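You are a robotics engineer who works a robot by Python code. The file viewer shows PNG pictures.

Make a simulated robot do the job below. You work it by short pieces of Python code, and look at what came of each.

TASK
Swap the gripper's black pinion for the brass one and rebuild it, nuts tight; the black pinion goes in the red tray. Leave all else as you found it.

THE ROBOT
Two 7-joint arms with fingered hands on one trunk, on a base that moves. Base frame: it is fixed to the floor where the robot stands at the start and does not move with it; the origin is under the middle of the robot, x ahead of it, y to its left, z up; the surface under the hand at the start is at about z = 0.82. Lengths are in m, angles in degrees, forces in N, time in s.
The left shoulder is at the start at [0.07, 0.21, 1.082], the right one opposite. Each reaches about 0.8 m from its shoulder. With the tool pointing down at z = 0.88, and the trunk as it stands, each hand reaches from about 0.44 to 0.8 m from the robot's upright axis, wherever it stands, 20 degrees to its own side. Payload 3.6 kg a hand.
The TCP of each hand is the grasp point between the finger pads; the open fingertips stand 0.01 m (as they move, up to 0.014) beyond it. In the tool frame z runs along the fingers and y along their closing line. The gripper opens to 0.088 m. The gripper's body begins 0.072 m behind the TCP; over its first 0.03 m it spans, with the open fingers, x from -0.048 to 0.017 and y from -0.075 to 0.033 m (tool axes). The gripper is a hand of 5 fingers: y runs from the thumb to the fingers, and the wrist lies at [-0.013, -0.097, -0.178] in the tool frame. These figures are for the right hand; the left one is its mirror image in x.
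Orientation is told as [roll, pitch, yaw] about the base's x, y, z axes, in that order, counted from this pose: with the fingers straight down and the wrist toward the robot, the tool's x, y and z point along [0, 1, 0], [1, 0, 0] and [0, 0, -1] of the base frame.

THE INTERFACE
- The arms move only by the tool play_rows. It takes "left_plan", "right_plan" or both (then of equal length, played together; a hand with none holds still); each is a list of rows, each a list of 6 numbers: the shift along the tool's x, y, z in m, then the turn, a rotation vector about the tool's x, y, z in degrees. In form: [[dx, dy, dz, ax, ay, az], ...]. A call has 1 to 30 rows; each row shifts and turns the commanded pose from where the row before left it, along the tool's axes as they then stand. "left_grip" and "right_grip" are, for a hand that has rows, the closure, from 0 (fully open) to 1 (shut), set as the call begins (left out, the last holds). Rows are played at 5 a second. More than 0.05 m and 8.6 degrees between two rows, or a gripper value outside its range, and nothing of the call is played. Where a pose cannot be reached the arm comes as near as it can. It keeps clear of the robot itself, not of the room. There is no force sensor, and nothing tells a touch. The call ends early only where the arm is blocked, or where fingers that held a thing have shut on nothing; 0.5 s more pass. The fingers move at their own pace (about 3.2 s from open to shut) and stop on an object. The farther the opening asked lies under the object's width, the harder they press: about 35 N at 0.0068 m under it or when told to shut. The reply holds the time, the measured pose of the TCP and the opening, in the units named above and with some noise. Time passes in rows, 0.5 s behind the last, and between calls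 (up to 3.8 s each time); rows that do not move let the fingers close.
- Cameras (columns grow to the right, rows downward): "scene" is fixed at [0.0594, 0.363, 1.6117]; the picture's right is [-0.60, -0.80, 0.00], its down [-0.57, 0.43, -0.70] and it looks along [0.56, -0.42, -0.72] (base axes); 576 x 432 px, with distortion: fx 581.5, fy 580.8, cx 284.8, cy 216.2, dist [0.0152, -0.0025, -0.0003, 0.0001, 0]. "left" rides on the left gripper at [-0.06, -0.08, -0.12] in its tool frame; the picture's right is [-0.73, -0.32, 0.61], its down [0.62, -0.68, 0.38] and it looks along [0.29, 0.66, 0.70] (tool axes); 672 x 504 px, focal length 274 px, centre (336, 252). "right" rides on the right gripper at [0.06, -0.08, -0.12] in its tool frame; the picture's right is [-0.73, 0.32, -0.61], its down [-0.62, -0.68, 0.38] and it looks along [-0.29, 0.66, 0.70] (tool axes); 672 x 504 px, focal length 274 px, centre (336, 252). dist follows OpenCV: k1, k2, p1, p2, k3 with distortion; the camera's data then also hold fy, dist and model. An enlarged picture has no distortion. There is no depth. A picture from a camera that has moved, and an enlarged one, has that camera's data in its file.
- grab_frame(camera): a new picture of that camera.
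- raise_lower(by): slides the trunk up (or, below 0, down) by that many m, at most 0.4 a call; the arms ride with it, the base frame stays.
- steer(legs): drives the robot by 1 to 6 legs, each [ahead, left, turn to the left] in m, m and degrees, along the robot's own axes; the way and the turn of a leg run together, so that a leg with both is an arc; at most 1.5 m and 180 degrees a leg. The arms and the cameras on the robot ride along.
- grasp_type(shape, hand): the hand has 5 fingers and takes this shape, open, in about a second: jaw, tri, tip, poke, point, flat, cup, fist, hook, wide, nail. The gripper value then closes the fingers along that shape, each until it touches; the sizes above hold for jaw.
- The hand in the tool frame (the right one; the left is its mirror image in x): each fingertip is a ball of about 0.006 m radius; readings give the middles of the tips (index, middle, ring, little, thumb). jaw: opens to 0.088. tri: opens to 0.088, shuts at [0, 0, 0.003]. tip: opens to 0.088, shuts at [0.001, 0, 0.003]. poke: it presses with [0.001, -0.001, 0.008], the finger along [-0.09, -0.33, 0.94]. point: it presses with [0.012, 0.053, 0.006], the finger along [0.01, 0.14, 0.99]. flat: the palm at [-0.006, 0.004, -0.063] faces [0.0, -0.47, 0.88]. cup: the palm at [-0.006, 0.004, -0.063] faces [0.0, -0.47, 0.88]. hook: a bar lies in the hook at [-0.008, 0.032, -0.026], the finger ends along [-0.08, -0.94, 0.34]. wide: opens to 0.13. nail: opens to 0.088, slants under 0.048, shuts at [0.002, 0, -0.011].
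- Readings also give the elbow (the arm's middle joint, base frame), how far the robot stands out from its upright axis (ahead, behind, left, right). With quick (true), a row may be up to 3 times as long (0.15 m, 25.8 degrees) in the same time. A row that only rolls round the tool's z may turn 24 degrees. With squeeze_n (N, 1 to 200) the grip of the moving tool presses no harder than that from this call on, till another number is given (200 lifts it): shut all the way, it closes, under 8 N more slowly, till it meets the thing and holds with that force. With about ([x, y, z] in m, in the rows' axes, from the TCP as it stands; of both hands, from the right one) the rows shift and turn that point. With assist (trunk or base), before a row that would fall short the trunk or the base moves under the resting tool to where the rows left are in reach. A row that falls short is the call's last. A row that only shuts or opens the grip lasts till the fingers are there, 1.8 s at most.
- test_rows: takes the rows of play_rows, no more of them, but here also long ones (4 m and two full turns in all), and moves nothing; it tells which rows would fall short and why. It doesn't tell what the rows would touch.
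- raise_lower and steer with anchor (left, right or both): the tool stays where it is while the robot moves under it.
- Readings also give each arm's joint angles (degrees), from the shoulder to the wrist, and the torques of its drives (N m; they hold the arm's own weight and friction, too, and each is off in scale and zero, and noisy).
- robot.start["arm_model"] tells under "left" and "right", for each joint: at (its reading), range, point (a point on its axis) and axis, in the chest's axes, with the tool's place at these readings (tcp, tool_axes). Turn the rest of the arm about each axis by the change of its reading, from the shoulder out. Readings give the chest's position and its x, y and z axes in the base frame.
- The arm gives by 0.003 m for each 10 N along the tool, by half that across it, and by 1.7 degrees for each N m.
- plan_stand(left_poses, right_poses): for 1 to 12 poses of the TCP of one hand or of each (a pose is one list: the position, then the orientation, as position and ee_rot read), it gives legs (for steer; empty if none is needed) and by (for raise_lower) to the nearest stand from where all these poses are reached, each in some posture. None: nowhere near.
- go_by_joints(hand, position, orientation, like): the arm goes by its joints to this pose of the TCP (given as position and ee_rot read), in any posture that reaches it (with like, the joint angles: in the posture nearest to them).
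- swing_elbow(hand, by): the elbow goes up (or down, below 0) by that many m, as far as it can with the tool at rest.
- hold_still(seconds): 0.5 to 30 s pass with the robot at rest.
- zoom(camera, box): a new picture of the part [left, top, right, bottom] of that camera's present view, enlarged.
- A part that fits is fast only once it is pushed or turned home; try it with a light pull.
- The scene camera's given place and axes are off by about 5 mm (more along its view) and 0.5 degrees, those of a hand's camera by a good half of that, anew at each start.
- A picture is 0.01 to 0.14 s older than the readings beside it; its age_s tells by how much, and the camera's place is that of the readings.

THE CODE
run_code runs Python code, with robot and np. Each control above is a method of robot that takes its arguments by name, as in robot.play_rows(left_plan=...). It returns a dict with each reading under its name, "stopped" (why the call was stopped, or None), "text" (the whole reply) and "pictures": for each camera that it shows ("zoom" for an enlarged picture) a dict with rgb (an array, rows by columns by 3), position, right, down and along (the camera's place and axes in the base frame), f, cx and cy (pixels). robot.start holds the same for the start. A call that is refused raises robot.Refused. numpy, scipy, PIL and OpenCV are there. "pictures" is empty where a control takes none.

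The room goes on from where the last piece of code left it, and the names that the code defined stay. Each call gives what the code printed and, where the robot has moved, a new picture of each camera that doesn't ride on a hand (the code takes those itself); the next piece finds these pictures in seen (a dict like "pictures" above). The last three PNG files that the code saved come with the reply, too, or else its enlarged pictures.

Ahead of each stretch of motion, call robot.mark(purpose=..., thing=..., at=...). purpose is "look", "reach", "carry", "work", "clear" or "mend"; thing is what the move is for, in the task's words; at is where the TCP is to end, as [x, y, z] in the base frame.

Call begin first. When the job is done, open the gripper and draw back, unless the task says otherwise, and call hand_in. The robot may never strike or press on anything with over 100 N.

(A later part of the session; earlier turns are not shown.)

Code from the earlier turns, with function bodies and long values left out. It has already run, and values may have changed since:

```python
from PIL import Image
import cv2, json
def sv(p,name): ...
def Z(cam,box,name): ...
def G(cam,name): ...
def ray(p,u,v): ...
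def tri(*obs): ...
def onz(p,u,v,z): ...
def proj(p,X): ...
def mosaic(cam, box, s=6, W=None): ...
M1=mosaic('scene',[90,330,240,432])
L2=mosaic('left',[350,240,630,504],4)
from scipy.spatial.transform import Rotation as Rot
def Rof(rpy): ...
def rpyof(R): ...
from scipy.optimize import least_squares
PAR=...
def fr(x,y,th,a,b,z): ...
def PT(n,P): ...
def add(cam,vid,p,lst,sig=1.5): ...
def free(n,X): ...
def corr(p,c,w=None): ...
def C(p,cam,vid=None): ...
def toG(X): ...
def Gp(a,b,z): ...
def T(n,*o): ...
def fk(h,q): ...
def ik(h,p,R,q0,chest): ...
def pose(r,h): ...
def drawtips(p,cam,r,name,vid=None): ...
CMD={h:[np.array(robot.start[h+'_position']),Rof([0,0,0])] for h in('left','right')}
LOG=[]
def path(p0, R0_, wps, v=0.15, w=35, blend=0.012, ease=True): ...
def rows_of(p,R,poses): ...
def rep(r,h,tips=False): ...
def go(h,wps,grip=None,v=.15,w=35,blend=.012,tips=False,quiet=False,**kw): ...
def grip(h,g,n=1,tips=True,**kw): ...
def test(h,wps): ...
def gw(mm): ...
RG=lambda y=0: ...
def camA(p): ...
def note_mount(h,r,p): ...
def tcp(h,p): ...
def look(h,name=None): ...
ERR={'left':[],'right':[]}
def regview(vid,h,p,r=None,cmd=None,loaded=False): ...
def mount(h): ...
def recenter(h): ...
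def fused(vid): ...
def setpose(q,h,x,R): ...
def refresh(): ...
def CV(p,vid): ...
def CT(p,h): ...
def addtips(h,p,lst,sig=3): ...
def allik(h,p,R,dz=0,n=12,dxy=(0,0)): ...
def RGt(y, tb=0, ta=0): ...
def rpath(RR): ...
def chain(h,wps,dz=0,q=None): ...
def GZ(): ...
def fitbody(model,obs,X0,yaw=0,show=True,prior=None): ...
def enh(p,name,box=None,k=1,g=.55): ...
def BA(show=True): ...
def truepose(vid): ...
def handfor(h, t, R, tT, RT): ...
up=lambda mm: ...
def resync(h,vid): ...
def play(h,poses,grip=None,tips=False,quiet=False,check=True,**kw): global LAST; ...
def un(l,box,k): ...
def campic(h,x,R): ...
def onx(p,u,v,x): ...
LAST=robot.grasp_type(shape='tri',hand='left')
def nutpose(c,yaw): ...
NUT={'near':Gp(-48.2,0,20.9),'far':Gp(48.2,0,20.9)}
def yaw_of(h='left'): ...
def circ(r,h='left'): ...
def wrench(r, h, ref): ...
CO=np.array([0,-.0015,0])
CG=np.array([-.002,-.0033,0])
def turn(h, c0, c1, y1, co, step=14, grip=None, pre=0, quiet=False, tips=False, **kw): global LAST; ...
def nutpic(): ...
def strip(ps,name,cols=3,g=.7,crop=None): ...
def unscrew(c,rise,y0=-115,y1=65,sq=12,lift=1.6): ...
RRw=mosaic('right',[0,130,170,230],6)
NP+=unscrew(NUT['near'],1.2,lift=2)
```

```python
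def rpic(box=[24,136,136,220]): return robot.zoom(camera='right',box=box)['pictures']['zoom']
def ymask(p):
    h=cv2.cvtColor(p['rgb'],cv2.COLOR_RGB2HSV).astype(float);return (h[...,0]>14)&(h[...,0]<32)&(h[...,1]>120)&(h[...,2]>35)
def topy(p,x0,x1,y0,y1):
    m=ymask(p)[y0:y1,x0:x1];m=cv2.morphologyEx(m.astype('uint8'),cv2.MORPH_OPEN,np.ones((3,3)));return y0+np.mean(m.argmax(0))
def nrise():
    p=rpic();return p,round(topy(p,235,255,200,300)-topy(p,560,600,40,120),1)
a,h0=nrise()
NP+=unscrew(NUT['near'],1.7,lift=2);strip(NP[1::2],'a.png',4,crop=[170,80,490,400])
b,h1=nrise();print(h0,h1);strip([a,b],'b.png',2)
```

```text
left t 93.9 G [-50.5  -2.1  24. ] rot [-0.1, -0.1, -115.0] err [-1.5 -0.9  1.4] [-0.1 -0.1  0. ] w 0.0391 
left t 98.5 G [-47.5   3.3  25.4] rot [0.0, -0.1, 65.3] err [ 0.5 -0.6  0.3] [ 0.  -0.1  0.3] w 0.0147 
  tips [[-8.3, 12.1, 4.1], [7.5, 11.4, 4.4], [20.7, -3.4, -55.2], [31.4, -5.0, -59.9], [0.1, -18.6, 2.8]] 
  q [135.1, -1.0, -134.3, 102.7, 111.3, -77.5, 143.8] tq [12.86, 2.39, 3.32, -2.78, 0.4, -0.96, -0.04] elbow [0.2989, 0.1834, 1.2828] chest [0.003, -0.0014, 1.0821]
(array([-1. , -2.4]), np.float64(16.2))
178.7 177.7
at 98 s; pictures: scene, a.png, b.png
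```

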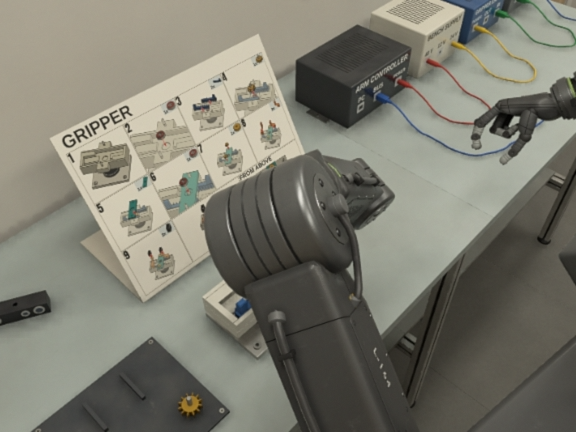

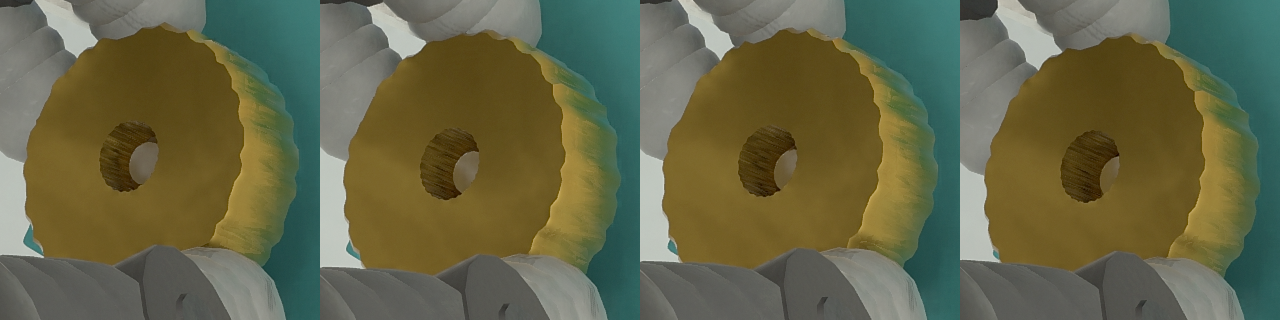

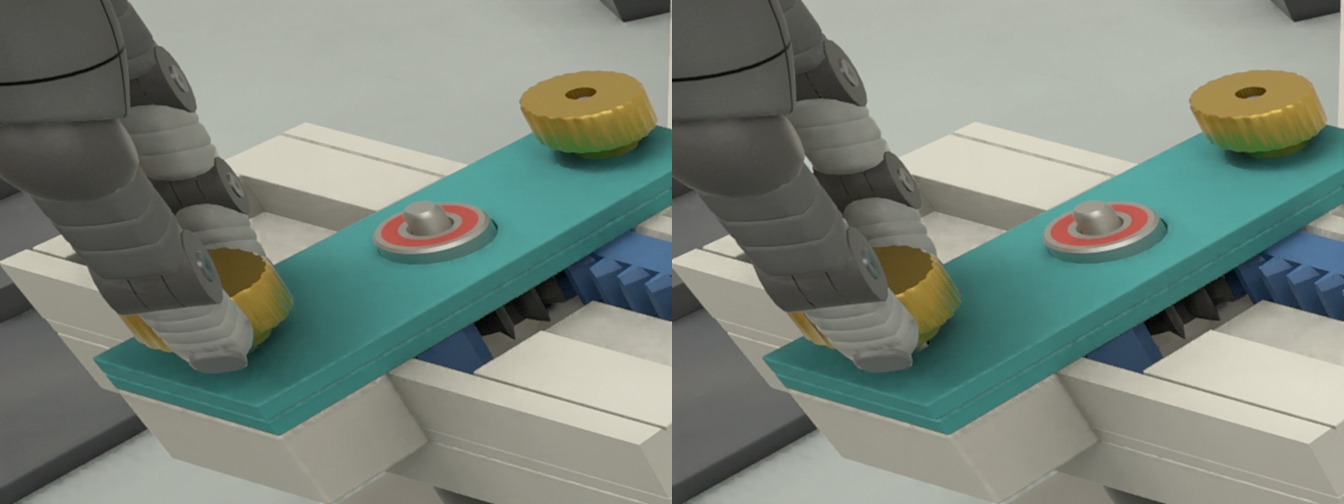

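```python
ns=5;HH=[h0,h1]
for k in range(3):
    NP+=unscrew(NUT['near'],ns*.5-.3,lift=2);ns+=1
    b,h=nrise();HH.append(h);print(ns,HH)
    if not .3<HH[-2]-h<3.2: break
strip(NP[1::2],'a.png',4,crop=[170,80,490,400]);sv(b,'b.png')
```

```text
left t 102.7 G [-50.   -2.1  23.6] rot [-0.2, -0.3, -115.0] err [-1.  -0.9  0.5] [-0.2 -0.3  0. ] w 0.0394 
left t 107.3 G [-45.9   3.1  24.5] rot [-0.1, -0.2, 65.0] err [ 2.1 -0.8 -1.1] [-0.1 -0.2  0. ] w 0.0159 
  tips [[-7.4, 12.3, 4.0], [8.2, 11.2, 3.5], [20.6, -3.2, -54.6], [30.7, -5.0, -58.9], [-0.9, -19.3, 2.0]] 
  q [135.7, -1.4, -134.8, 102.8, 111.8, -76.8, 143.5] tq [13.76, 2.66, 3.36, -3.19, 0.28, -0.8, -0.01] elbow [0.2973, 0.1816, 1.2871] chest [0.0035, -0.0014, 1.0805]
(array([-0.6, -2.8]), np.float64(16.5))
6 [np.float64(178.7), np.float64(177.7), np.float64(175.5)]
left t 111.5 G [-51.1  -1.4  24.4] rot [-0.3, -0.2, -114.9] err [-2.1 -0.2  0.8] [-0.3 -0.2  0.1] w 0.0398 
left t 116.4 G [-47.2   3.6  26.4] rot [0.3, 0.0, 65.2] err [ 0.8 -0.3  0.3] [0.3 0.  0.2] w 0.0158 
  tips [[-7.3, 12.3, 3.9], [8.2, 10.9, 2.8], [21.4, -3.0, -54.8], [31.5, -4.0, -58.9], [-0.9, -19.2, 2.8]] 
  q [134.8, -0.7, -133.8, 102.6, 111.2, -78.1, 143.5] tq [13.36, 2.21, 3.63, -2.89, 0.48, -0.79, -0.04] elbow [0.3042, 0.182, 1.2788] chest [0.0038, -0.0021, 1.0821]
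(array([-0.8, -2.8]), np.float64(16.4))
7 [np.float64(178.7), np.float64(177.7), np.float64(175.5), np.float64(173.6)]
left t 120.6 G [-51.1  -2.9  24.3] rot [-0.1, -0.3, -115.0] err [-2.1 -1.7  0.2] [-0.1 -0.3 -0. ] w 0.0392 
left t 125.4 G [-48.    3.5  26.5] rot [-0.1, -0.4, 64.9] err [ 0.  -0.4 -0.1] [-0.1 -0.4 -0.1] w 0.0149 
  tips [[-8.3, 12.5, 3.3], [7.4, 9.8, 3.9], [20.9, -4.2, -55.1], [30.8, -5.4, -59.1], [-0.4, -19.7, 1.8]] 
  q [135.6, -1.3, -134.6, 103.0, 111.5, -77.0, 143.5] tq [14.29, 2.59, 3.77, -3.79, 0.16, -0.62, -0.07] elbow [0.2991, 0.1838, 1.2856] chest [0.0029, -0.0017, 1.0817]
(array([-2.9, -3.3]), np.float64(16.6))
8 [np.float64(178.7), np.float64(177.7), np.float64(175.5), np.float64(173.6), np.float64(172.0)]
at 125 s; pictures: scene, a.png, b.png
```

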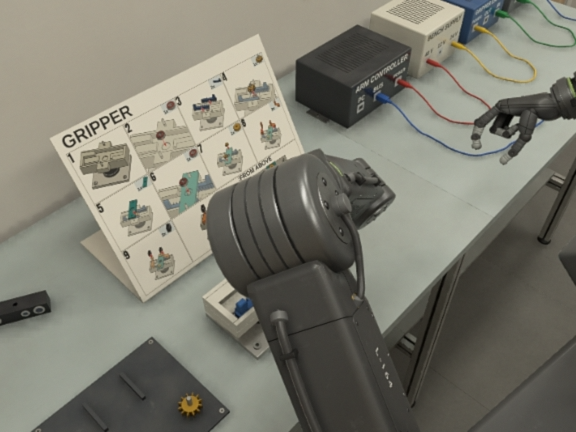

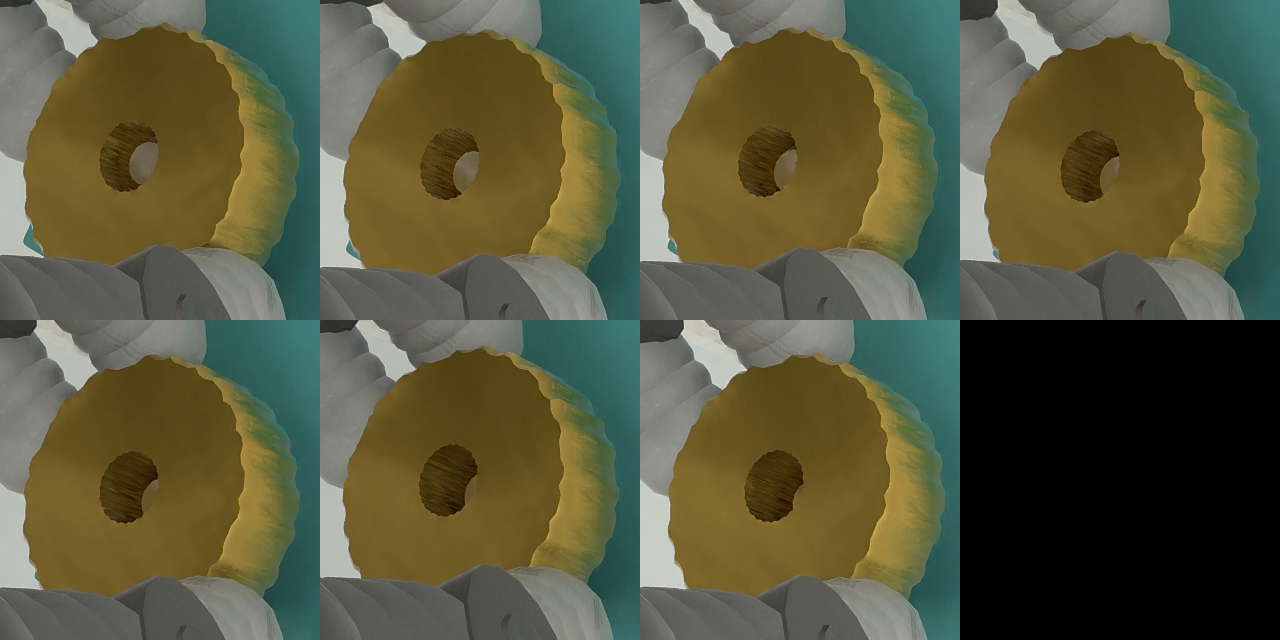

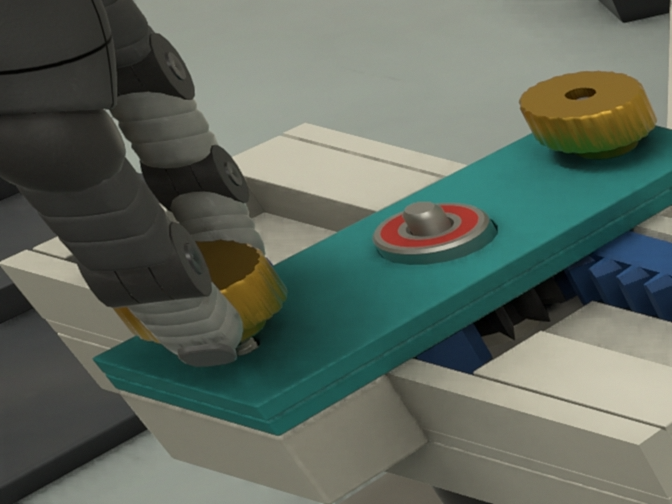

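```python
def unscrew(c,rise,y0=-115,y1=65,sq=12,lift=1.6):
    cc=c+up(rise)
    r=turn('left',cc,cc,y0,CO,step=20,grip=gw(39),pre=1 if LAST['left_width']<.03 else 0,quiet=True);a=nutpic()
    r=turn('left',cc+up(.3),cc+up(.5+lift),y1,CG,step=17,grip=1,pre=1,squeeze_n=sq);b=nutpic()
    return [a,b]
rise=4.0
for k in range(6):
    NP+=unscrew(NUT['near'],rise-.3,y0=-135,lift=2);rise+=200/360
    b,h=nrise();HH.append(float(h));print(round(rise,2),h,circ(LAST))
    if not .4<HH[-2]-h<3.4: break
strip(NP[-2*(k+1):],'a.png',4,crop=[170,80,490,400]);sv(b,'b.png')
```

```text
left t 134.4 G [-48.5   3.1  26.9] rot [0.2, 0.1, 64.9] err [-0.5 -0.8 -0.2] [ 0.2  0.1 -0.1] w 0.0171 
4.56 165.4 (array([-0.6, -2.1]), np.float64(16.5))
at 134 s; pictures: scene, a.png, b.png
```

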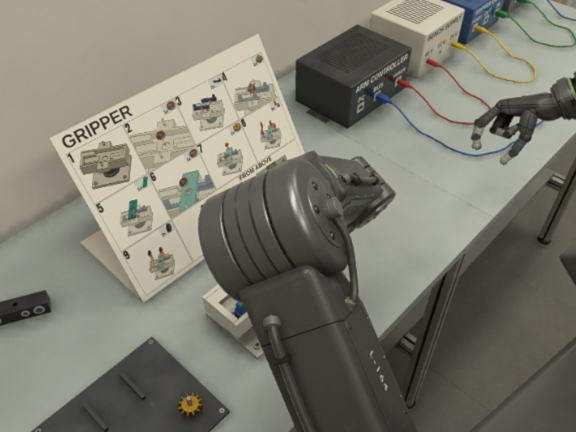

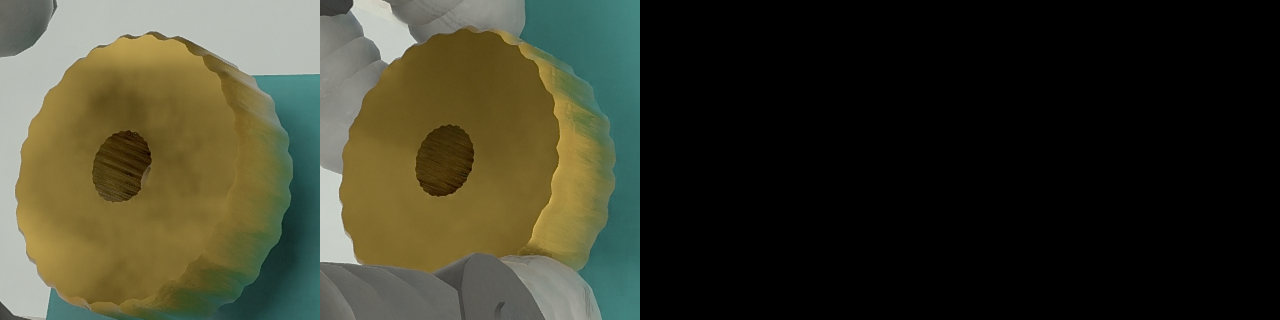

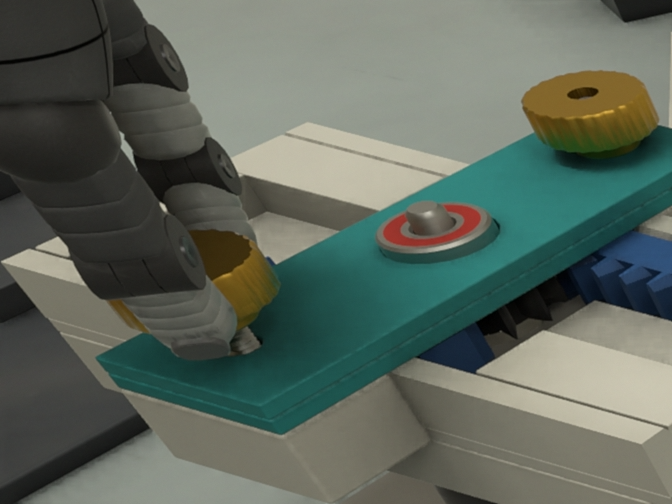

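```python
def gpose(c,yaw,co=None):
    R=Rof([0,0,yaw]);return c-R@(CG if co is None else co),R
NPG=[Gp(-49.6,260.5,-76),Gp(-49.6,330.3,-76)]
x,R=CMD['left']
test('left',[(x+up(30),R),gpose(NPG[1]+up(40),0),gpose(NPG[1]+up(10),0),gpose(NPG[0]+up(10),0),gpose(Gp(-50,193,-55),0)])
robot.mark(purpose='carry',thing='near nut',at=(NPG[1]+up(13)).tolist())
r=go('left',[(x+up(13),R)],v=.03,tips=True)
a=nutpic();b=rpic();strip([a,b],'a.png',2)
```

```text
every row is in reach
left fingertips at the last pose, as now bent (base frame): [[0.454, 0.238, 0.852], [0.452, 0.254, 0.852], [0.437, 0.267, 0.91], [0.436, 0.277, 0.914], [0.422, 0.245, 0.853]]
left t 135.8 G [-48.9   3.6  41.4] rot [0.2, 0.1, 64.7] err [-0.9 -0.3  1.3] [ 0.2  0.1 -0.3] w 0.0171 
  tips [[-8.1, 12.7, 3.2], [7.0, 11.6, 2.5], [21.5, -4.2, -55.0], [31.2, -3.9, -58.7], [-0.3, -20.5, 2.1]] 
  q [137.1, -0.6, -134.0, 102.3, 113.0, -78.1, 141.2] tq [11.75, 3.31, 2.54, -4.05, -0.38, -0.41, 0.03] elbow [0.2929, 0.1874, 1.296] chest [0.0022, -0.003, 1.0829]
at 136 s; pictures: scene, a.png
```

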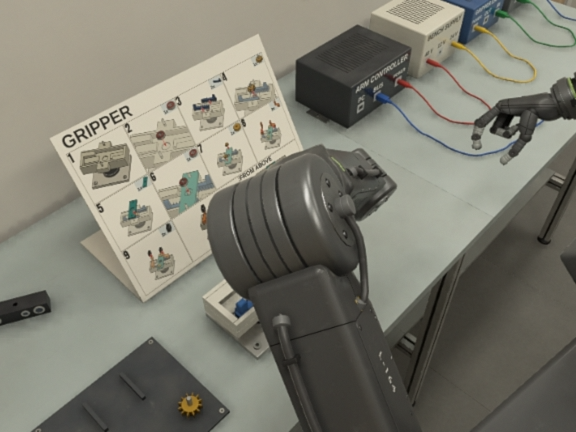

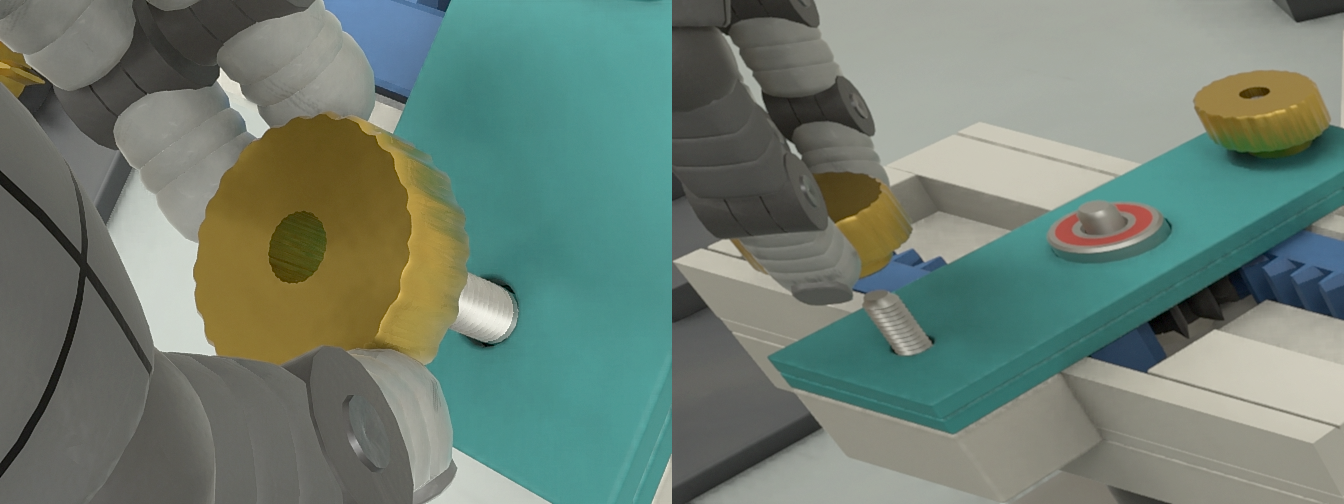

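```python
r=go('left',[gpose(Gp(-50,30,56),55),gpose(Gp(-50,160,45),28),gpose(NPG[1]+up(62),0),gpose(NPG[1]+up(38),0)],v=.18,w=38,blend=.02,tips=True)
ERR['left'].append(np.array(r['left_position'])-CMD['left'][0])
p=look('left','a.png');regview('lI','left',p)
LI=mosaic('left',[280,170,672,504],3);enh(LI,'b.png',g=.7);a=nutpic();enh(a,'c.png',k=1.5,g=.7)
```

```text
left t 139.3 G [-48.4 331.2 -36.5] rot [0.0, 0.4, 0.1] err [-2.4 -0.5  1.5] [0.  0.4 0.1] w 0.0173 
  tips [[-7.1, 13.1, 3.0], [7.0, 11.6, 2.5], [21.5, -4.2, -55.0], [31.2, -3.9, -58.7], [-0.3, -20.5, 2.1]] 
  q [122.3, 99.6, -125.6, 128.5, 62.9, -59.4, 36.3] tq [4.8, -6.11, 5.8, 1.09, -0.27, 0.43, 0.07] elbow [0.0557, 0.5166, 1.0522] chest [0.0018, -0.0005, 1.0819]
  cam-tcp [-47.3 331.  -37.1] [0.04 0.52 0.17] mount [ -59.4  -78.1 -119.6]
at 139 s; pictures: scene, a.png, b.png, c.png
```

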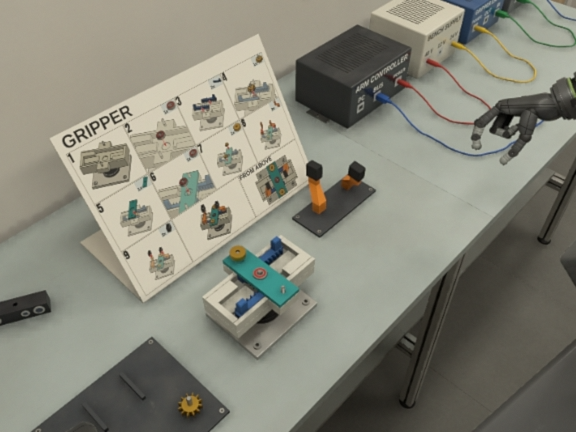

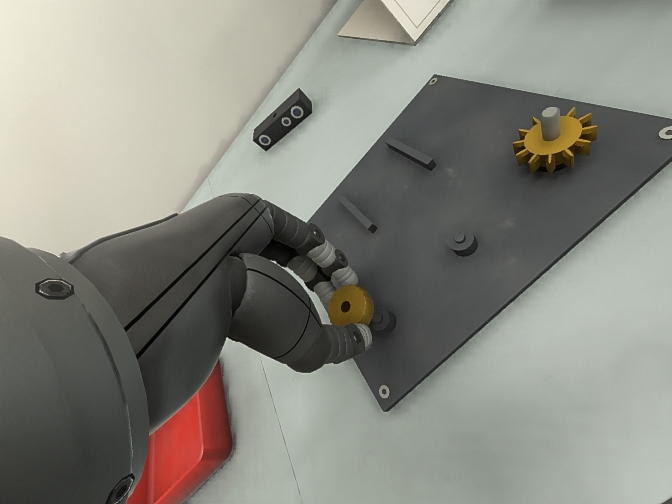

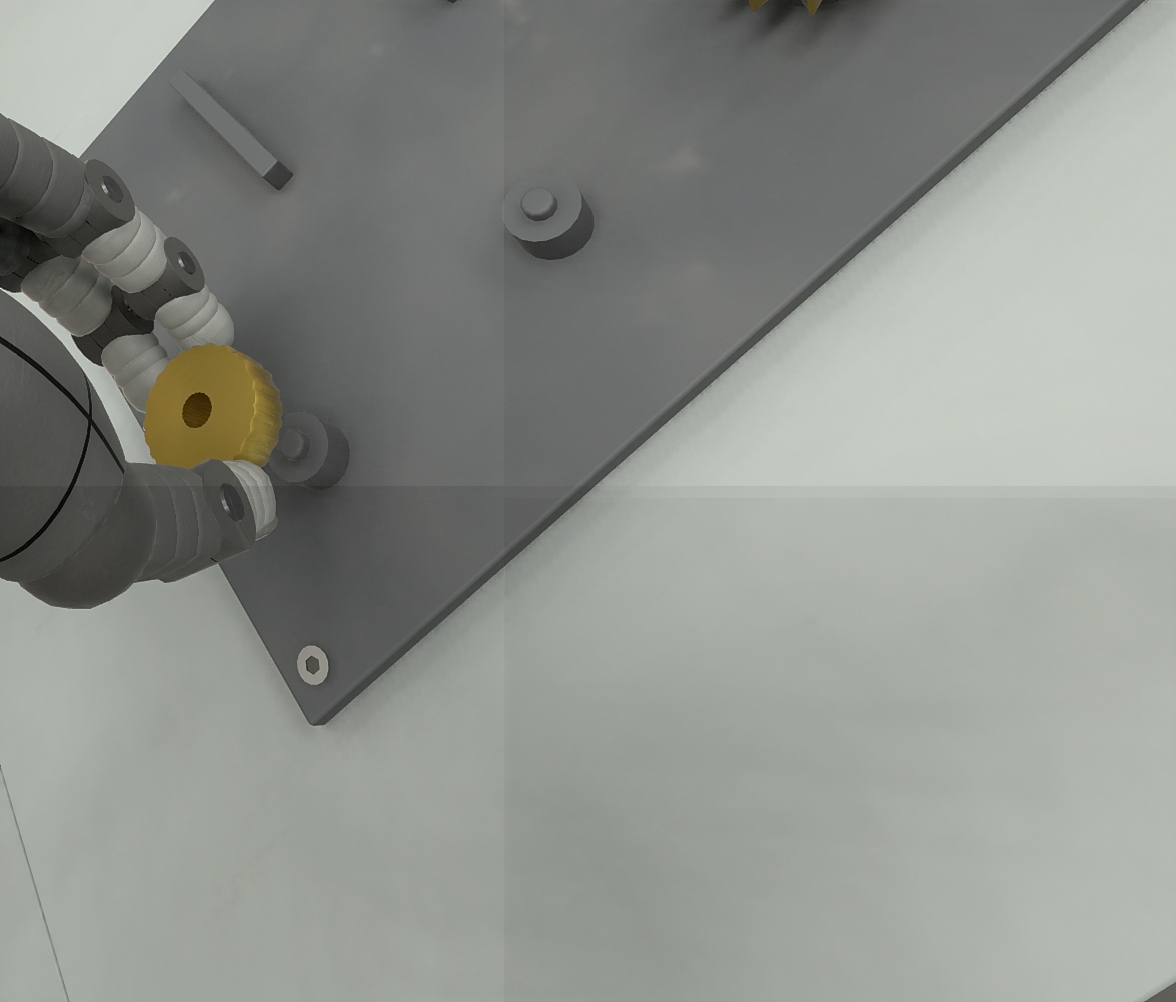

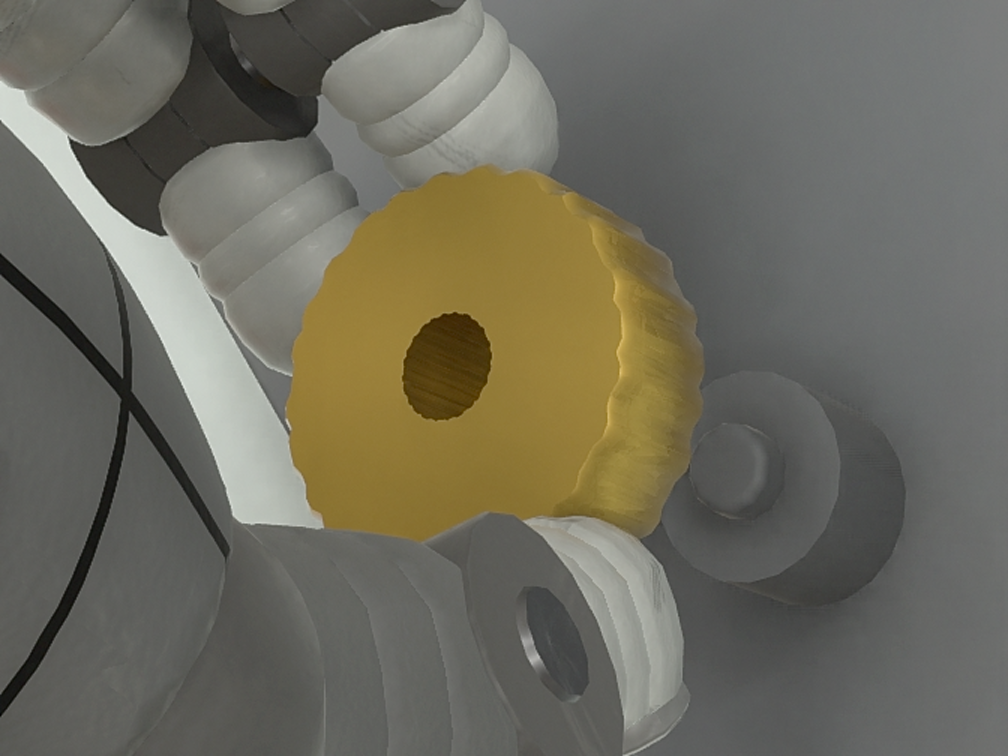

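```python
NI=a
LI2=mosaic('left',[380,60,672,190],4);enh(LI2,'b.png',g=.7)
def nutmask(p):
    h=cv2.cvtColor(p['rgb'],cv2.COLOR_RGB2HSV).astype(float)
    m=((h[...,0]>12)&(h[...,0]<60)&(h[...,1]>70)).astype('uint8');m=cv2.morphologyEx(m,cv2.MORPH_OPEN,np.ones((3,3)))
    n,lab,st,_=cv2.connectedComponentsWithStats(m);return (lab==1+st[1:,4].argmax()).astype('uint8')
def circ3(c,n,r,N=72):
    e1=np.cross(n,[1,0,0]);e1/=np.linalg.norm(e1);e2=np.cross(n,e1);t=np.linspace(0,2*np.pi,N,endpoint=False)[:,None]
    return c+r*(np.cos(t)*e1+np.sin(t)*e2)
def hulld(P_,pts):
    from scipy.spatial import ConvexHull
    e=ConvexHull(P_).equations;return (np.asarray(pts,float)@e[:,:2].T+e[:,2]).max(1)
def holeof(p,guess):
    g=cv2.GaussianBlur(p['rgb'][...,0].astype('float32'),(0,0),1);c=np.array(guess,float)
    from scipy.ndimage import map_coordinates
    for it in range(3):
        P_=[]
        for t in np.linspace(0,2*np.pi,48,endpoint=False):
            d=np.array([np.cos(t),np.sin(t)]);rs=np.arange(16,48,.5);v=map_coordinates(g,(c[:,None]+d[:,None]*rs)[::-1],order=1);P_.append(c+d*rs[np.gradient(v).argmax()])
        P_=np.array(P_,'float32');E=cv2.fitEllipse(P_);c=np.array(E[0])
    return c
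NR,NT=.01285,.009
def fitnut(p,name=None,freeRT=False,top=[],hole=None):
    q=CT(p,'left');m=nutmask(p);ct=max(cv2.findContours(m,cv2.RETR_EXTERNAL,cv2.CHAIN_APPROX_NONE)[0],key=len)[::3,0].astype(float)
    if hole is None: hole=holeof(p,[ct[:,0].min()+104,ct[:,1].min()+134])
    ct=ct[ct[:,1]<hole[1]+88]
    def un_(x):
        n=np.array([x[3]/57.3,x[4]/57.3,1]);n/=np.linalg.norm(n);return x[:3]/1e3,n,NR+x[5]/1e3,NT+x[6]/1e3
    def f(x):
        c,n,R_,T_=un_(x);a=proj(q,circ3(c,n,R_));b=proj(q,circ3(c+n*T_,n,R_))
        return np.r_[hulld(np.r_[a,b],ct)/2,(proj(q,c)-hole)*2,hulld(a,top)*1.5 if len(top) else [],x[5:]/(1 if freeRT else .001),x[3:5]/(.02 if freeRT else 20)]
    s=least_squares(f,[-1,-3,-1,0,0,0,0],loss='cauchy');c,n,R_,T_=un_(s.x)
    print('nut top (tool mm)',s.x[:3].round(2),'axis lean x,y',s.x[3:5].round(1),'dR,dT',s.x[5:].round(2),'hole',np.round(hole,1))
    if name:
        im=(255*(p['rgb']/255.)**.7).astype('uint8')
        for k,rr in((0,R_),(T_,R_),(0,.0033)): cv2.polylines(im,[(proj(q,circ3(c+n*k,n,rr))*16).astype(np.int32)],True,(255,0,0),1,cv2.LINE_AA,4)
        Image.fromarray(im).save(name)
    return c,n
for i in(11,13,15): fitnut(NP[i],'c.png',True);fitnut(NP[i])
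fitnut(NI,'a.png',top=np.array([(566,198),(592,232),(610,272),(618,320),(618,372),(611,424),(595,462),(579,490)])/1.5);fitnut(NI)
```

```text
nut top (tool mm) [0.79 1.71 5.12] axis lean x,y [ 0. -0.] dR,dT [ 0.34 -0.86] hole [296.3 239.3]
nut top (tool mm) [0.57 3.01 6.27] axis lean x,y [ 7.6 -1.9] dR,dT [ 0. -0.] hole [296.3 239.3]
nut top (tool mm) [1.06 1.71 6.2 ] axis lean x,y [ 0. -0.] dR,dT [ 0.25 -0.43] hole [302.6 245.4]
nut top (tool mm) [0.66 2.78 7.27] axis lean x,y [ 9.4 -2.4] dR,dT [ 0. -0.] hole [302.6 245.4]
nut top (tool mm) [0.82 1.82 4.73] axis lean x,y [ 0. -0.] dR,dT [ 0.34 -0.97] hole [294.1 240.2]
nut top (tool mm) [0.59 2.52 4.92] axis lean x,y [ 4.5 -2.3] dR,dT [ 0. -0.] hole [294.1 240.2]
nut top (tool mm) [-0.16  0.01  2.35] axis lean x,y [-1.  -0.2] dR,dT [ 0. -0.] hole [297.4 244. ]
nut top (tool mm) [-0.09  1.17  3.71] axis lean x,y [ 4. -2.] dR,dT [ 0. -0.] hole [297.4 244. ]
at 139 s; pictures: b.png, c.png, a.png
```

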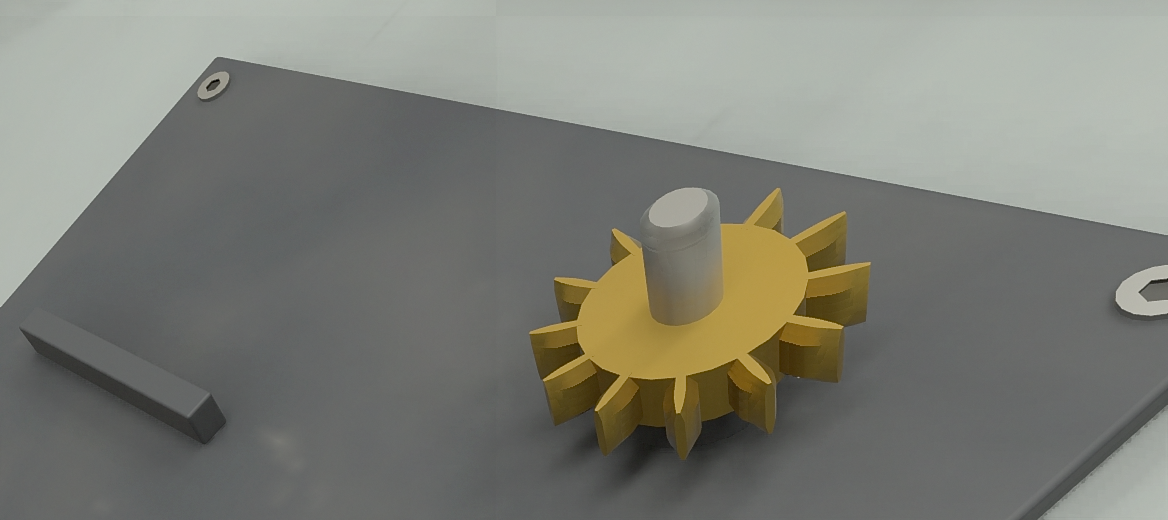

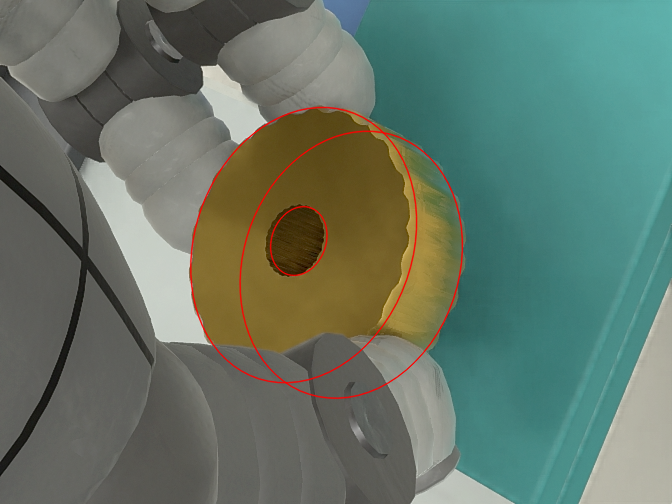

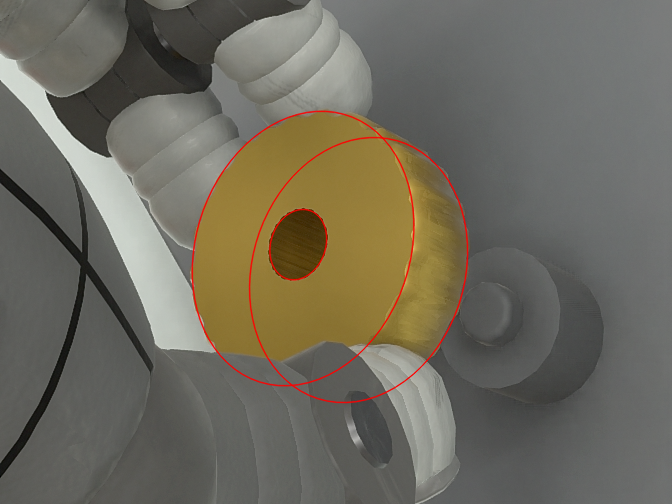

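```python
NR,NT=.01255,.0088
free('pin0',NPG[0]);free('pin1',NPG[1])
add('left','lI',LI,[('pin0',538,202),(('ls',-1,1),312.5,665)],1)
add('left','lI',NI,[('pin1',731/1.5,467/1.5)],2)
add('left','lI',LI2,[(('ls',1,-1),213,86),('brass',678,207)],1.2)
add('left','l0',L2,[('pin0',548,636),('pin1',343,803)])
BA();print(toG(PT('pin0',PAR)),toG(PT('pin1',PAR)),toG(PT('brass',PAR)))
li,li2,l2=CV(LI,'lI'),CV(LI2,'lI'),CV(L2,'l0');m1=C(M1,'scene')
T('ped0 top',(li,542,210),(l2,551,636))
T('gear top',(li2,688,299),(l2,766,453),(m1,599,444))
T('rail1 near',(li2,200,404),(l2,460,358),(m1,320,403));T('rail1 far',(li2,31,318),(l2,329,226),(m1,182,261))
T('rail2 near',(li,271,168),(l2,299,502));T('rail2 far',(li,177,76),(l2,190,358))
c,n=fitnut(NI,top=np.array([(566,198),(592,232),(610,272),(618,320),(618,372),(611,424),(595,462),(579,490)])/1.5)
x,R=truepose('lI');nb=x+R@(c+n*.0143);print('nut bottom',toG(nb))
```

```text
cx=0.5204±0.0004, cy=0.0629±0.0003, th=9.4440±0.0742, ba=0.0369±0.0001, bb=0.0849±0.0001, zb=0.9087±0.0004, ca=0.0616±0.0001, cb=0.0208±0.0001, zc=0.9163±0.0004, sa=0.0460±0.0002, sb=0.0560±0.0001, zs=0.8334±0.0005, na=0.0480±0.0001, zn=0.9308±0.0004, zsh=0.9242±0.0005, lx=0.4779±0.0006, ly=0.3192±0.0005, lth=9.4060±0.0871, la=0.0819±0.0002, lb=0.0968±0.0002, zp=0.8263±0.0005, rx=0.6335±0.0005, ry=-0.1918±0.0003, rth=9.4217±0.0927, ra=0.0270±0.0001, rb=0.0770±0.0002, brass.x=0.4398±0.0006, brass.y=0.2440±0.0005, brass.z=0.8624±0.0008, pga=0.0098±0.0001, pgb=0.0426±0.0001, pha=0.0048±0.0001, phb=0.0068±0.0001, pgo=-0.0076±0.0001, pin0.x=0.4285±0.0007, pin0.y=0.3110±0.0005, pin0.z=0.8377±0.0010, pin1.x=0.4173±0.0007, pin1.y=0.3799±0.0007, pin1.z=0.8374±0.0011
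scene [-2.9 -4.5 -3.3] [-0.41  0.2   0.23]
left [ 0.9 -1.1  1.1] [-0.25 -0.24 -0.07]
right [-2.6  1.  -4.1] [-0.2  -0.07  0.15]
rms 0.6870999531395072
rA ('cover', 1, -1) [0.1 4.6]
rA ('cover', -1, -1) [0.6 3.3]
righttool ('T', (0, -0.05, 0.0015), 0) [  5.  -15.6]
rE ('cover', -1, -1) [-4.4 -0.6]
righttool ('T', (-0.0066, 0.0239, 0.003), 0) [-7.   1.4]
rR ('cover', -1, -1) [-5.  -0.7]
l0 true-fused [ 1.  -0.3 -0.9] [-0.03 -0.02 -0.03]
lA true-fused [0.4 0.  0.3] [-0.05 -0.05  0.05]
lD true-fused [-0.6  0.5 -0.2] [ 0.02 -0.02  0.02]
lF true-fused [ 1.1  0.2 -0.2] [ 0.02 -0.05  0.07]
lI true-fused [-1.  -0.5  0.5] [-0.04  0.01 -0.03]
r0 true-fused [ 0.3  0.2 -0.2] [ 0.05 -0.01 -0.01]
rA true-fused [-0.3  0.   0.4] [ 0.02 -0.   -0.01]
rB true-fused [-0.5  0.4 -0.3] [0.02 0.04 0.01]
rE true-fused [ 0.1 -0.2  0.4] [-0.09  0.02  0.03]
rH true-fused [0.  0.5 0.5] [ 0.05 -0.02 -0.01]
rI true-fused [ 0.3 -0.6 -0.2] [-0.04 -0.01 -0.01]
rJ true-fused [-0.1  0.2 -0.4] [ 0.01  0.03 -0.02]
rK true-fused [ 0.3 -0.1 -0.3] [-0.03 -0.   -0.01]
rR true-fused [-0.6 -0.4  0.2] [ 0.01 -0.   -0.  ]
[-49.9 259.8 -70.9] [-49.6 329.6 -71.3] [-49.7 191.9 -46.2]
ped0 top [-49.8 260.  -74.6] [0.4286 0.3112 0.8341] [0.0, 0.0]
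gear top [-50.2 192.1 -62.2] [0.4394 0.2442 0.8465] [0.0, 0.0002, 0.0002]
rail1 near [ 12.3 227.6 -74.8] [0.4952 0.2895 0.8339] [0.0003, 0.0003, 0.0005]
rail1 far [ 67.6 227.8 -75.6] [0.5497 0.2987 0.8331] [0.0004, 0.0003, 0.0006]
rail2 near [ 12.7 291.1 -75.5] [0.4852 0.3522 0.8332] [0.0003, 0.0003]
rail2 far [ 68.1 291.  -76. ] [0.5398 0.3612 0.8327] [0.0004, 0.0004]
nut top (tool mm) [-1.1  -2.17 -0.58] axis lean x,y [-1.  -0.1] dR,dT [ 0. -0.] hole [297.4 244. ]
nut bottom [-50.8 329.9 -50.7]
at 139 s; pictures: none, as the robot has not moved
```

```python
NPG=[PT('pin0',PAR).copy(),PT('pin1',PAR).copy()]
for q in NPG: q[2]=PAR['zb']-.0748
d=NPG[1]-nb;x,R=CMD['left']
r=go('left',[(x+d+up(7),R),(x+d+up(.2),R)],v=.035,blend=.002)
a=nutpic();NPOSE1=(CMD['left'][0].copy(),R.copy())
robot.mark(purpose='clear',thing='near nut',at=(x+d+up(30)).tolist())
r=grip('left',gw(39),1);b=nutpic();strip([a,b],'a.png',2)
```

```text
left t 140.7 G [-47.  329.8 -59.8] rot [-0.1, 0.0, 0.0] err [-1.6 -1.5  2. ] [-0.1  0.  -0. ] w 0.0176 
left t 142.4 G [-47.  329.5 -60. ] rot [-0.1, 0.0, 0.1] err [-1.6 -1.8  1.8] [-0.1  0.   0.1] w 0.0396 
  tips [[-8.1, 24.6, 3.3], [6.8, 25.5, 2.3], [20.9, -6.0, -46.9], [31.4, -6.5, -53.1], [-0.2, -27.4, 1.7]] 
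  q [115.6, 98.4, -124.8, 127.7, 59.0, -54.0, 39.2] tq [4.81, -4.49, 5.81, 0.78, -0.17, 0.42, 0.03] elbow [0.0587, 0.5195, 1.0576] chest [0.0018, -0.0006, 1.0818]
at 142 s; pictures: scene, a.png
```

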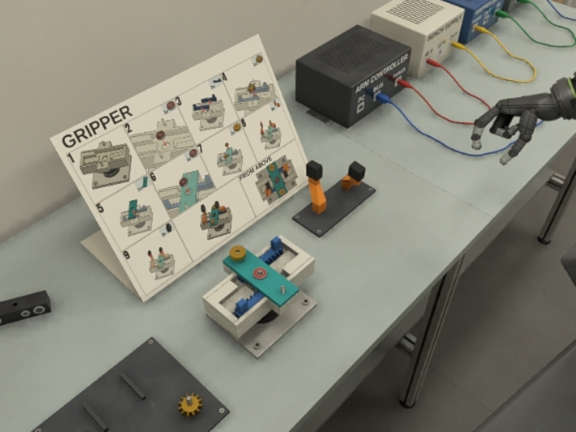

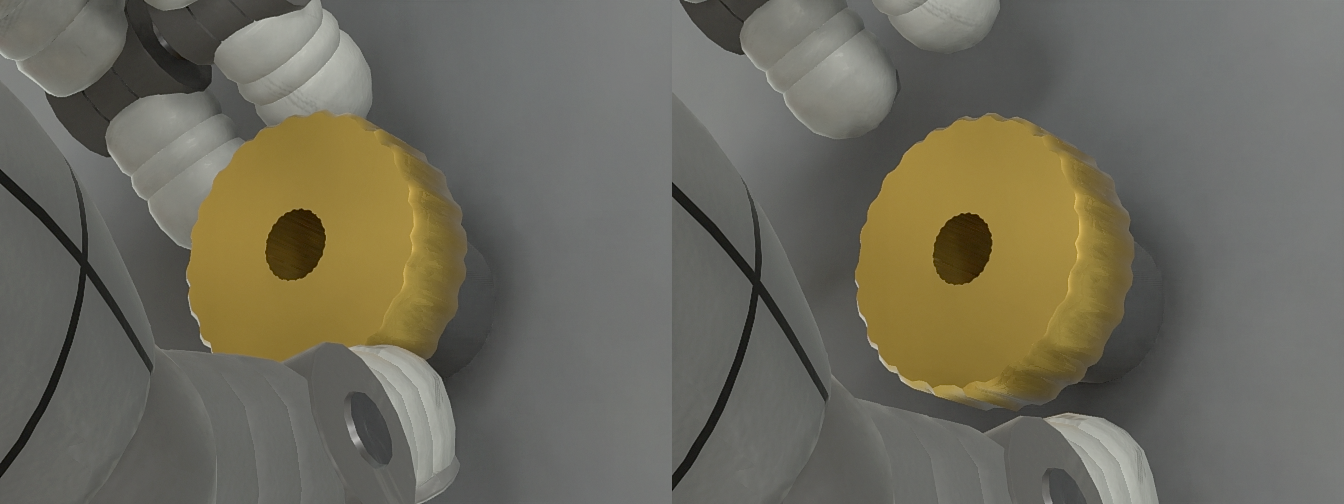

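```python
E=np.array([np.array(l[2]['left_position'])-l[1][0] for l in LOG[-24:] if l[0]=='left']);print((GZ().T@E.mean(0)*1000).round(1))
CMD['left'][0]=CMD['left'][0]+E.mean(0)*.8
NUT={'near':Gp(-48,0,20.9),'far':Gp(48,0,20.9)}
robot.mark(purpose='reach',thing='far nut',at=NUT['far'].tolist())
x,R=CMD['left']
r=go('left',[(x+up(25),R),gpose(Gp(-25,215,45),-40,CO),gpose(Gp(42,15,55),-108,CO),gpose(NUT['far']+up(18),-115,CO),gpose(NUT['far'],-115,CO)],v=.18,w=40,blend=.012)
a=nutpic();b=rpic([70,110,182,194]);strip([a,b],'a.png',2)
def holetool(p,z,guess=(295,245)):
    o,d=ray(CT(p,'left'),*holeof(p,guess));return ((o+d*(z/1e3-o[2])/d[2])*1000).round(1)
print(holetool(a,-1.3),holetool(NP[0],-1.3,(287,250)))
```

```text
[-0.8 -0.7  0.6]
left t 147.1 G [45.  -1.9 20.8] rot [-0.1, -0.1, -114.9] err [-2.2 -0.7 -0.1] [-0.1 -0.1  0.1] w 0.0396 
[ 0.6 -0.1 -1.3] [-0.2 -2.4 -1.3]
at 147 s; pictures: scene, a.png
```

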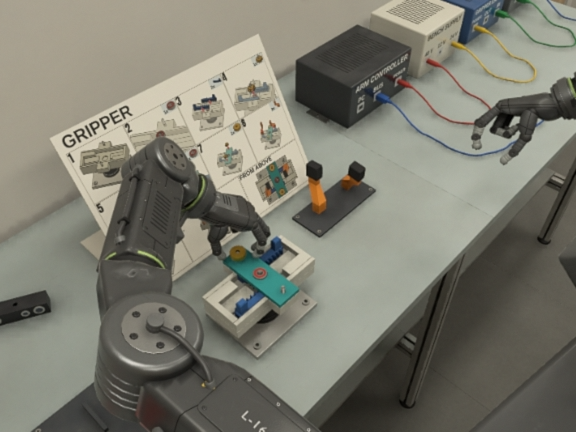

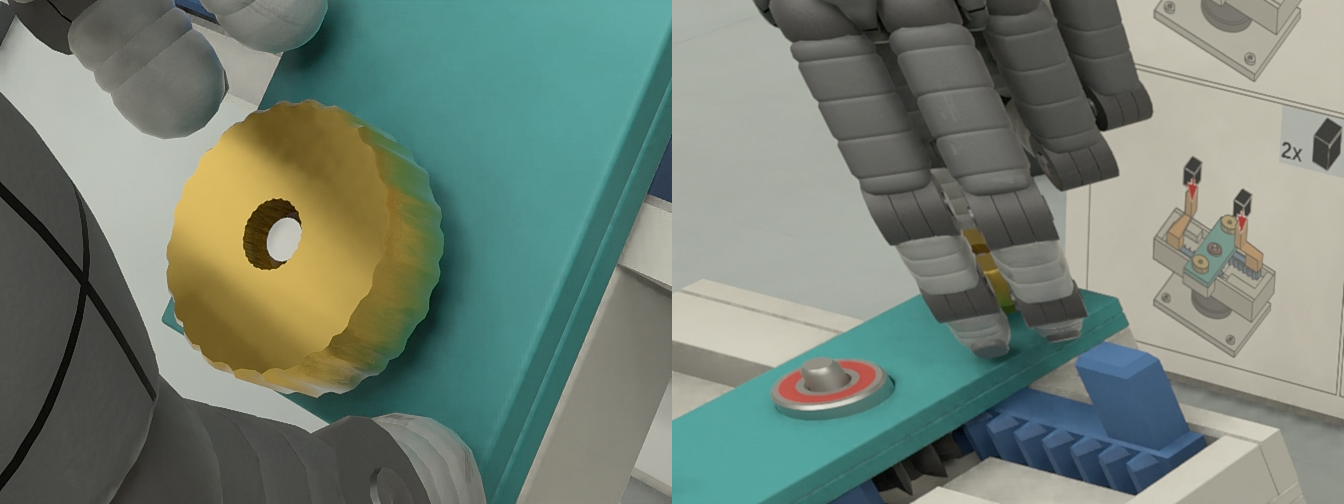

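```python
robot.mark(purpose='work',thing='far nut',at=NUT['far'].tolist())
c=NUT['far']+up(.3)
r=turn('left',c,c,-75,CG,step=9,grip=1,pre=1,squeeze_n=25,tips=True)
r=turn('left',c,c+up(.4),65,CG,step=16,squeeze_n=12,tips=True);FP=[a,nutpic()]
FP+=unscrew(NUT['far'],.7,lift=0)
strip(FP,'a.png',4,crop=[150,80,490,400]);sv(rpic([70,110,182,194]),'b.png')
```

```text
left t 150.1 G [49.  -2.  20.1] rot [-0.1, 0.1, -75.2] err [-1.3  1.1 -1.1] [-0.1  0.1 -0.2] w 0.0145 
  tips [[-9.6, 11.6, 2.8], [9.5, 10.7, 2.2], [21.2, -5.7, -54.2], [30.8, -4.2, -58.7], [-2.5, -17.3, 2.5]] 
  q [111.2, 31.2, -118.5, 83.0, 135.6, -45.9, -43.1] tq [17.71, -0.94, 7.23, -3.3, 0.23, 1.77, -0.01] elbow [0.3345, 0.3452, 1.1678] chest [0.002, -0.0008, 1.0805]
left t 152.6 G [48.6  2.2 20.4] rot [-0.3, -0.1, 65.0] err [ 0.4 -1.7 -1.2] [-0.3 -0.1 -0. ] w 0.0169 
  tips [[-7.8, 11.7, 3.3], [8.2, 11.3, 2.8], [20.5, -4.1, -54.8], [30.8, -4.2, -58.7], [0.0, -19.2, 1.6]] 
  q [124.0, 0.2, -135.7, 81.2, 104.9, -80.7, 129.5] tq [15.98, 3.37, 1.26, -3.67, -0.42, -1.75, -0.05] elbow [0.3384, 0.1874, 1.2355] chest [0.0035, -0.0031, 1.0813]
left t 161.0 G [47.1  2.5 22. ] rot [-0.1, -0.1, 65.0] err [-1.1 -1.4 -0.1] [-0.1 -0.1  0. ] w 0.0181
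at 161 s; pictures: scene, a.png, b.png
```

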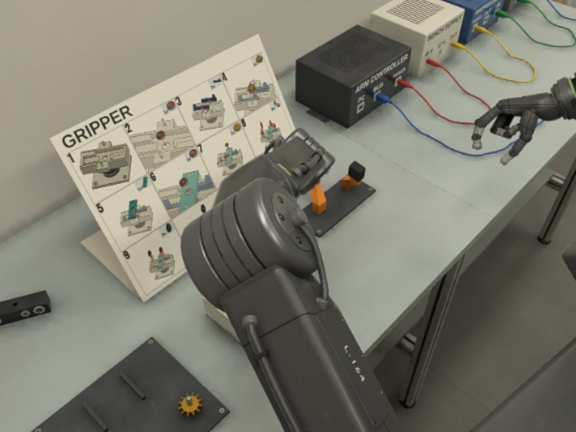

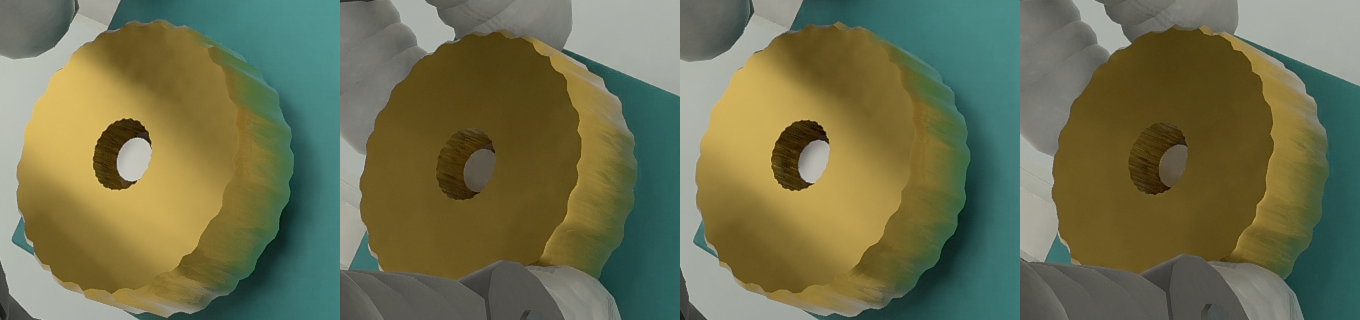

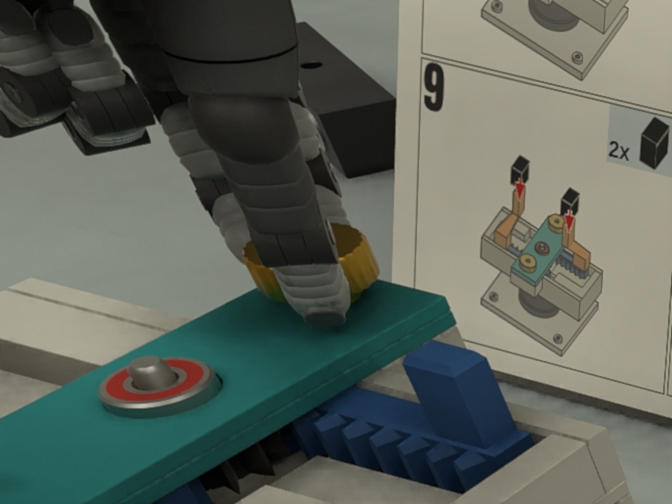

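```python
for k in range(2,8):
    FP+=unscrew(NUT['far'],.5*k+.2,lift=2 if k==7 else 0)
strip(FP[1::2],'a.png',4,crop=[150,80,490,400]);b8=rpic([70,110,182,194]);sv(b8,'b.png')
```

```text
left t 169.3 G [47.4  3.4 22.1] rot [0.4, -0.2, 65.0] err [-0.8 -0.5 -0.5] [ 0.4 -0.2  0. ] w 0.017 
left t 177.7 G [49.2  2.2 22.3] rot [0.0, 0.1, 65.4] err [ 1.  -1.7 -0.8] [0.  0.1 0.4] w 0.0162 
left t 185.9 G [47.8  2.5 23. ] rot [-0.2, -0.1, 65.3] err [-0.4 -1.4 -0.6] [-0.2 -0.1  0.3] w 0.0154 
left t 194.4 G [47.5  2.8 24.5] rot [0.0, -0.1, 65.2] err [-0.7 -1.1  0.4] [ 0.  -0.1  0.2] w 0.0172 
left t 202.9 G [48.   3.3 24.4] rot [-0.1, -0.1, 65.2] err [-0.2 -0.6 -0.2] [-0.1 -0.1  0.2] w 0.015 
left t 211.8 G [47.6  1.1 25.1] rot [0.1, -0.1, 65.7] err [-0.6 -2.8 -2. ] [ 0.1 -0.1  0.7] w 0.0154
at 212 s; pictures: scene, a.png, b.png
```

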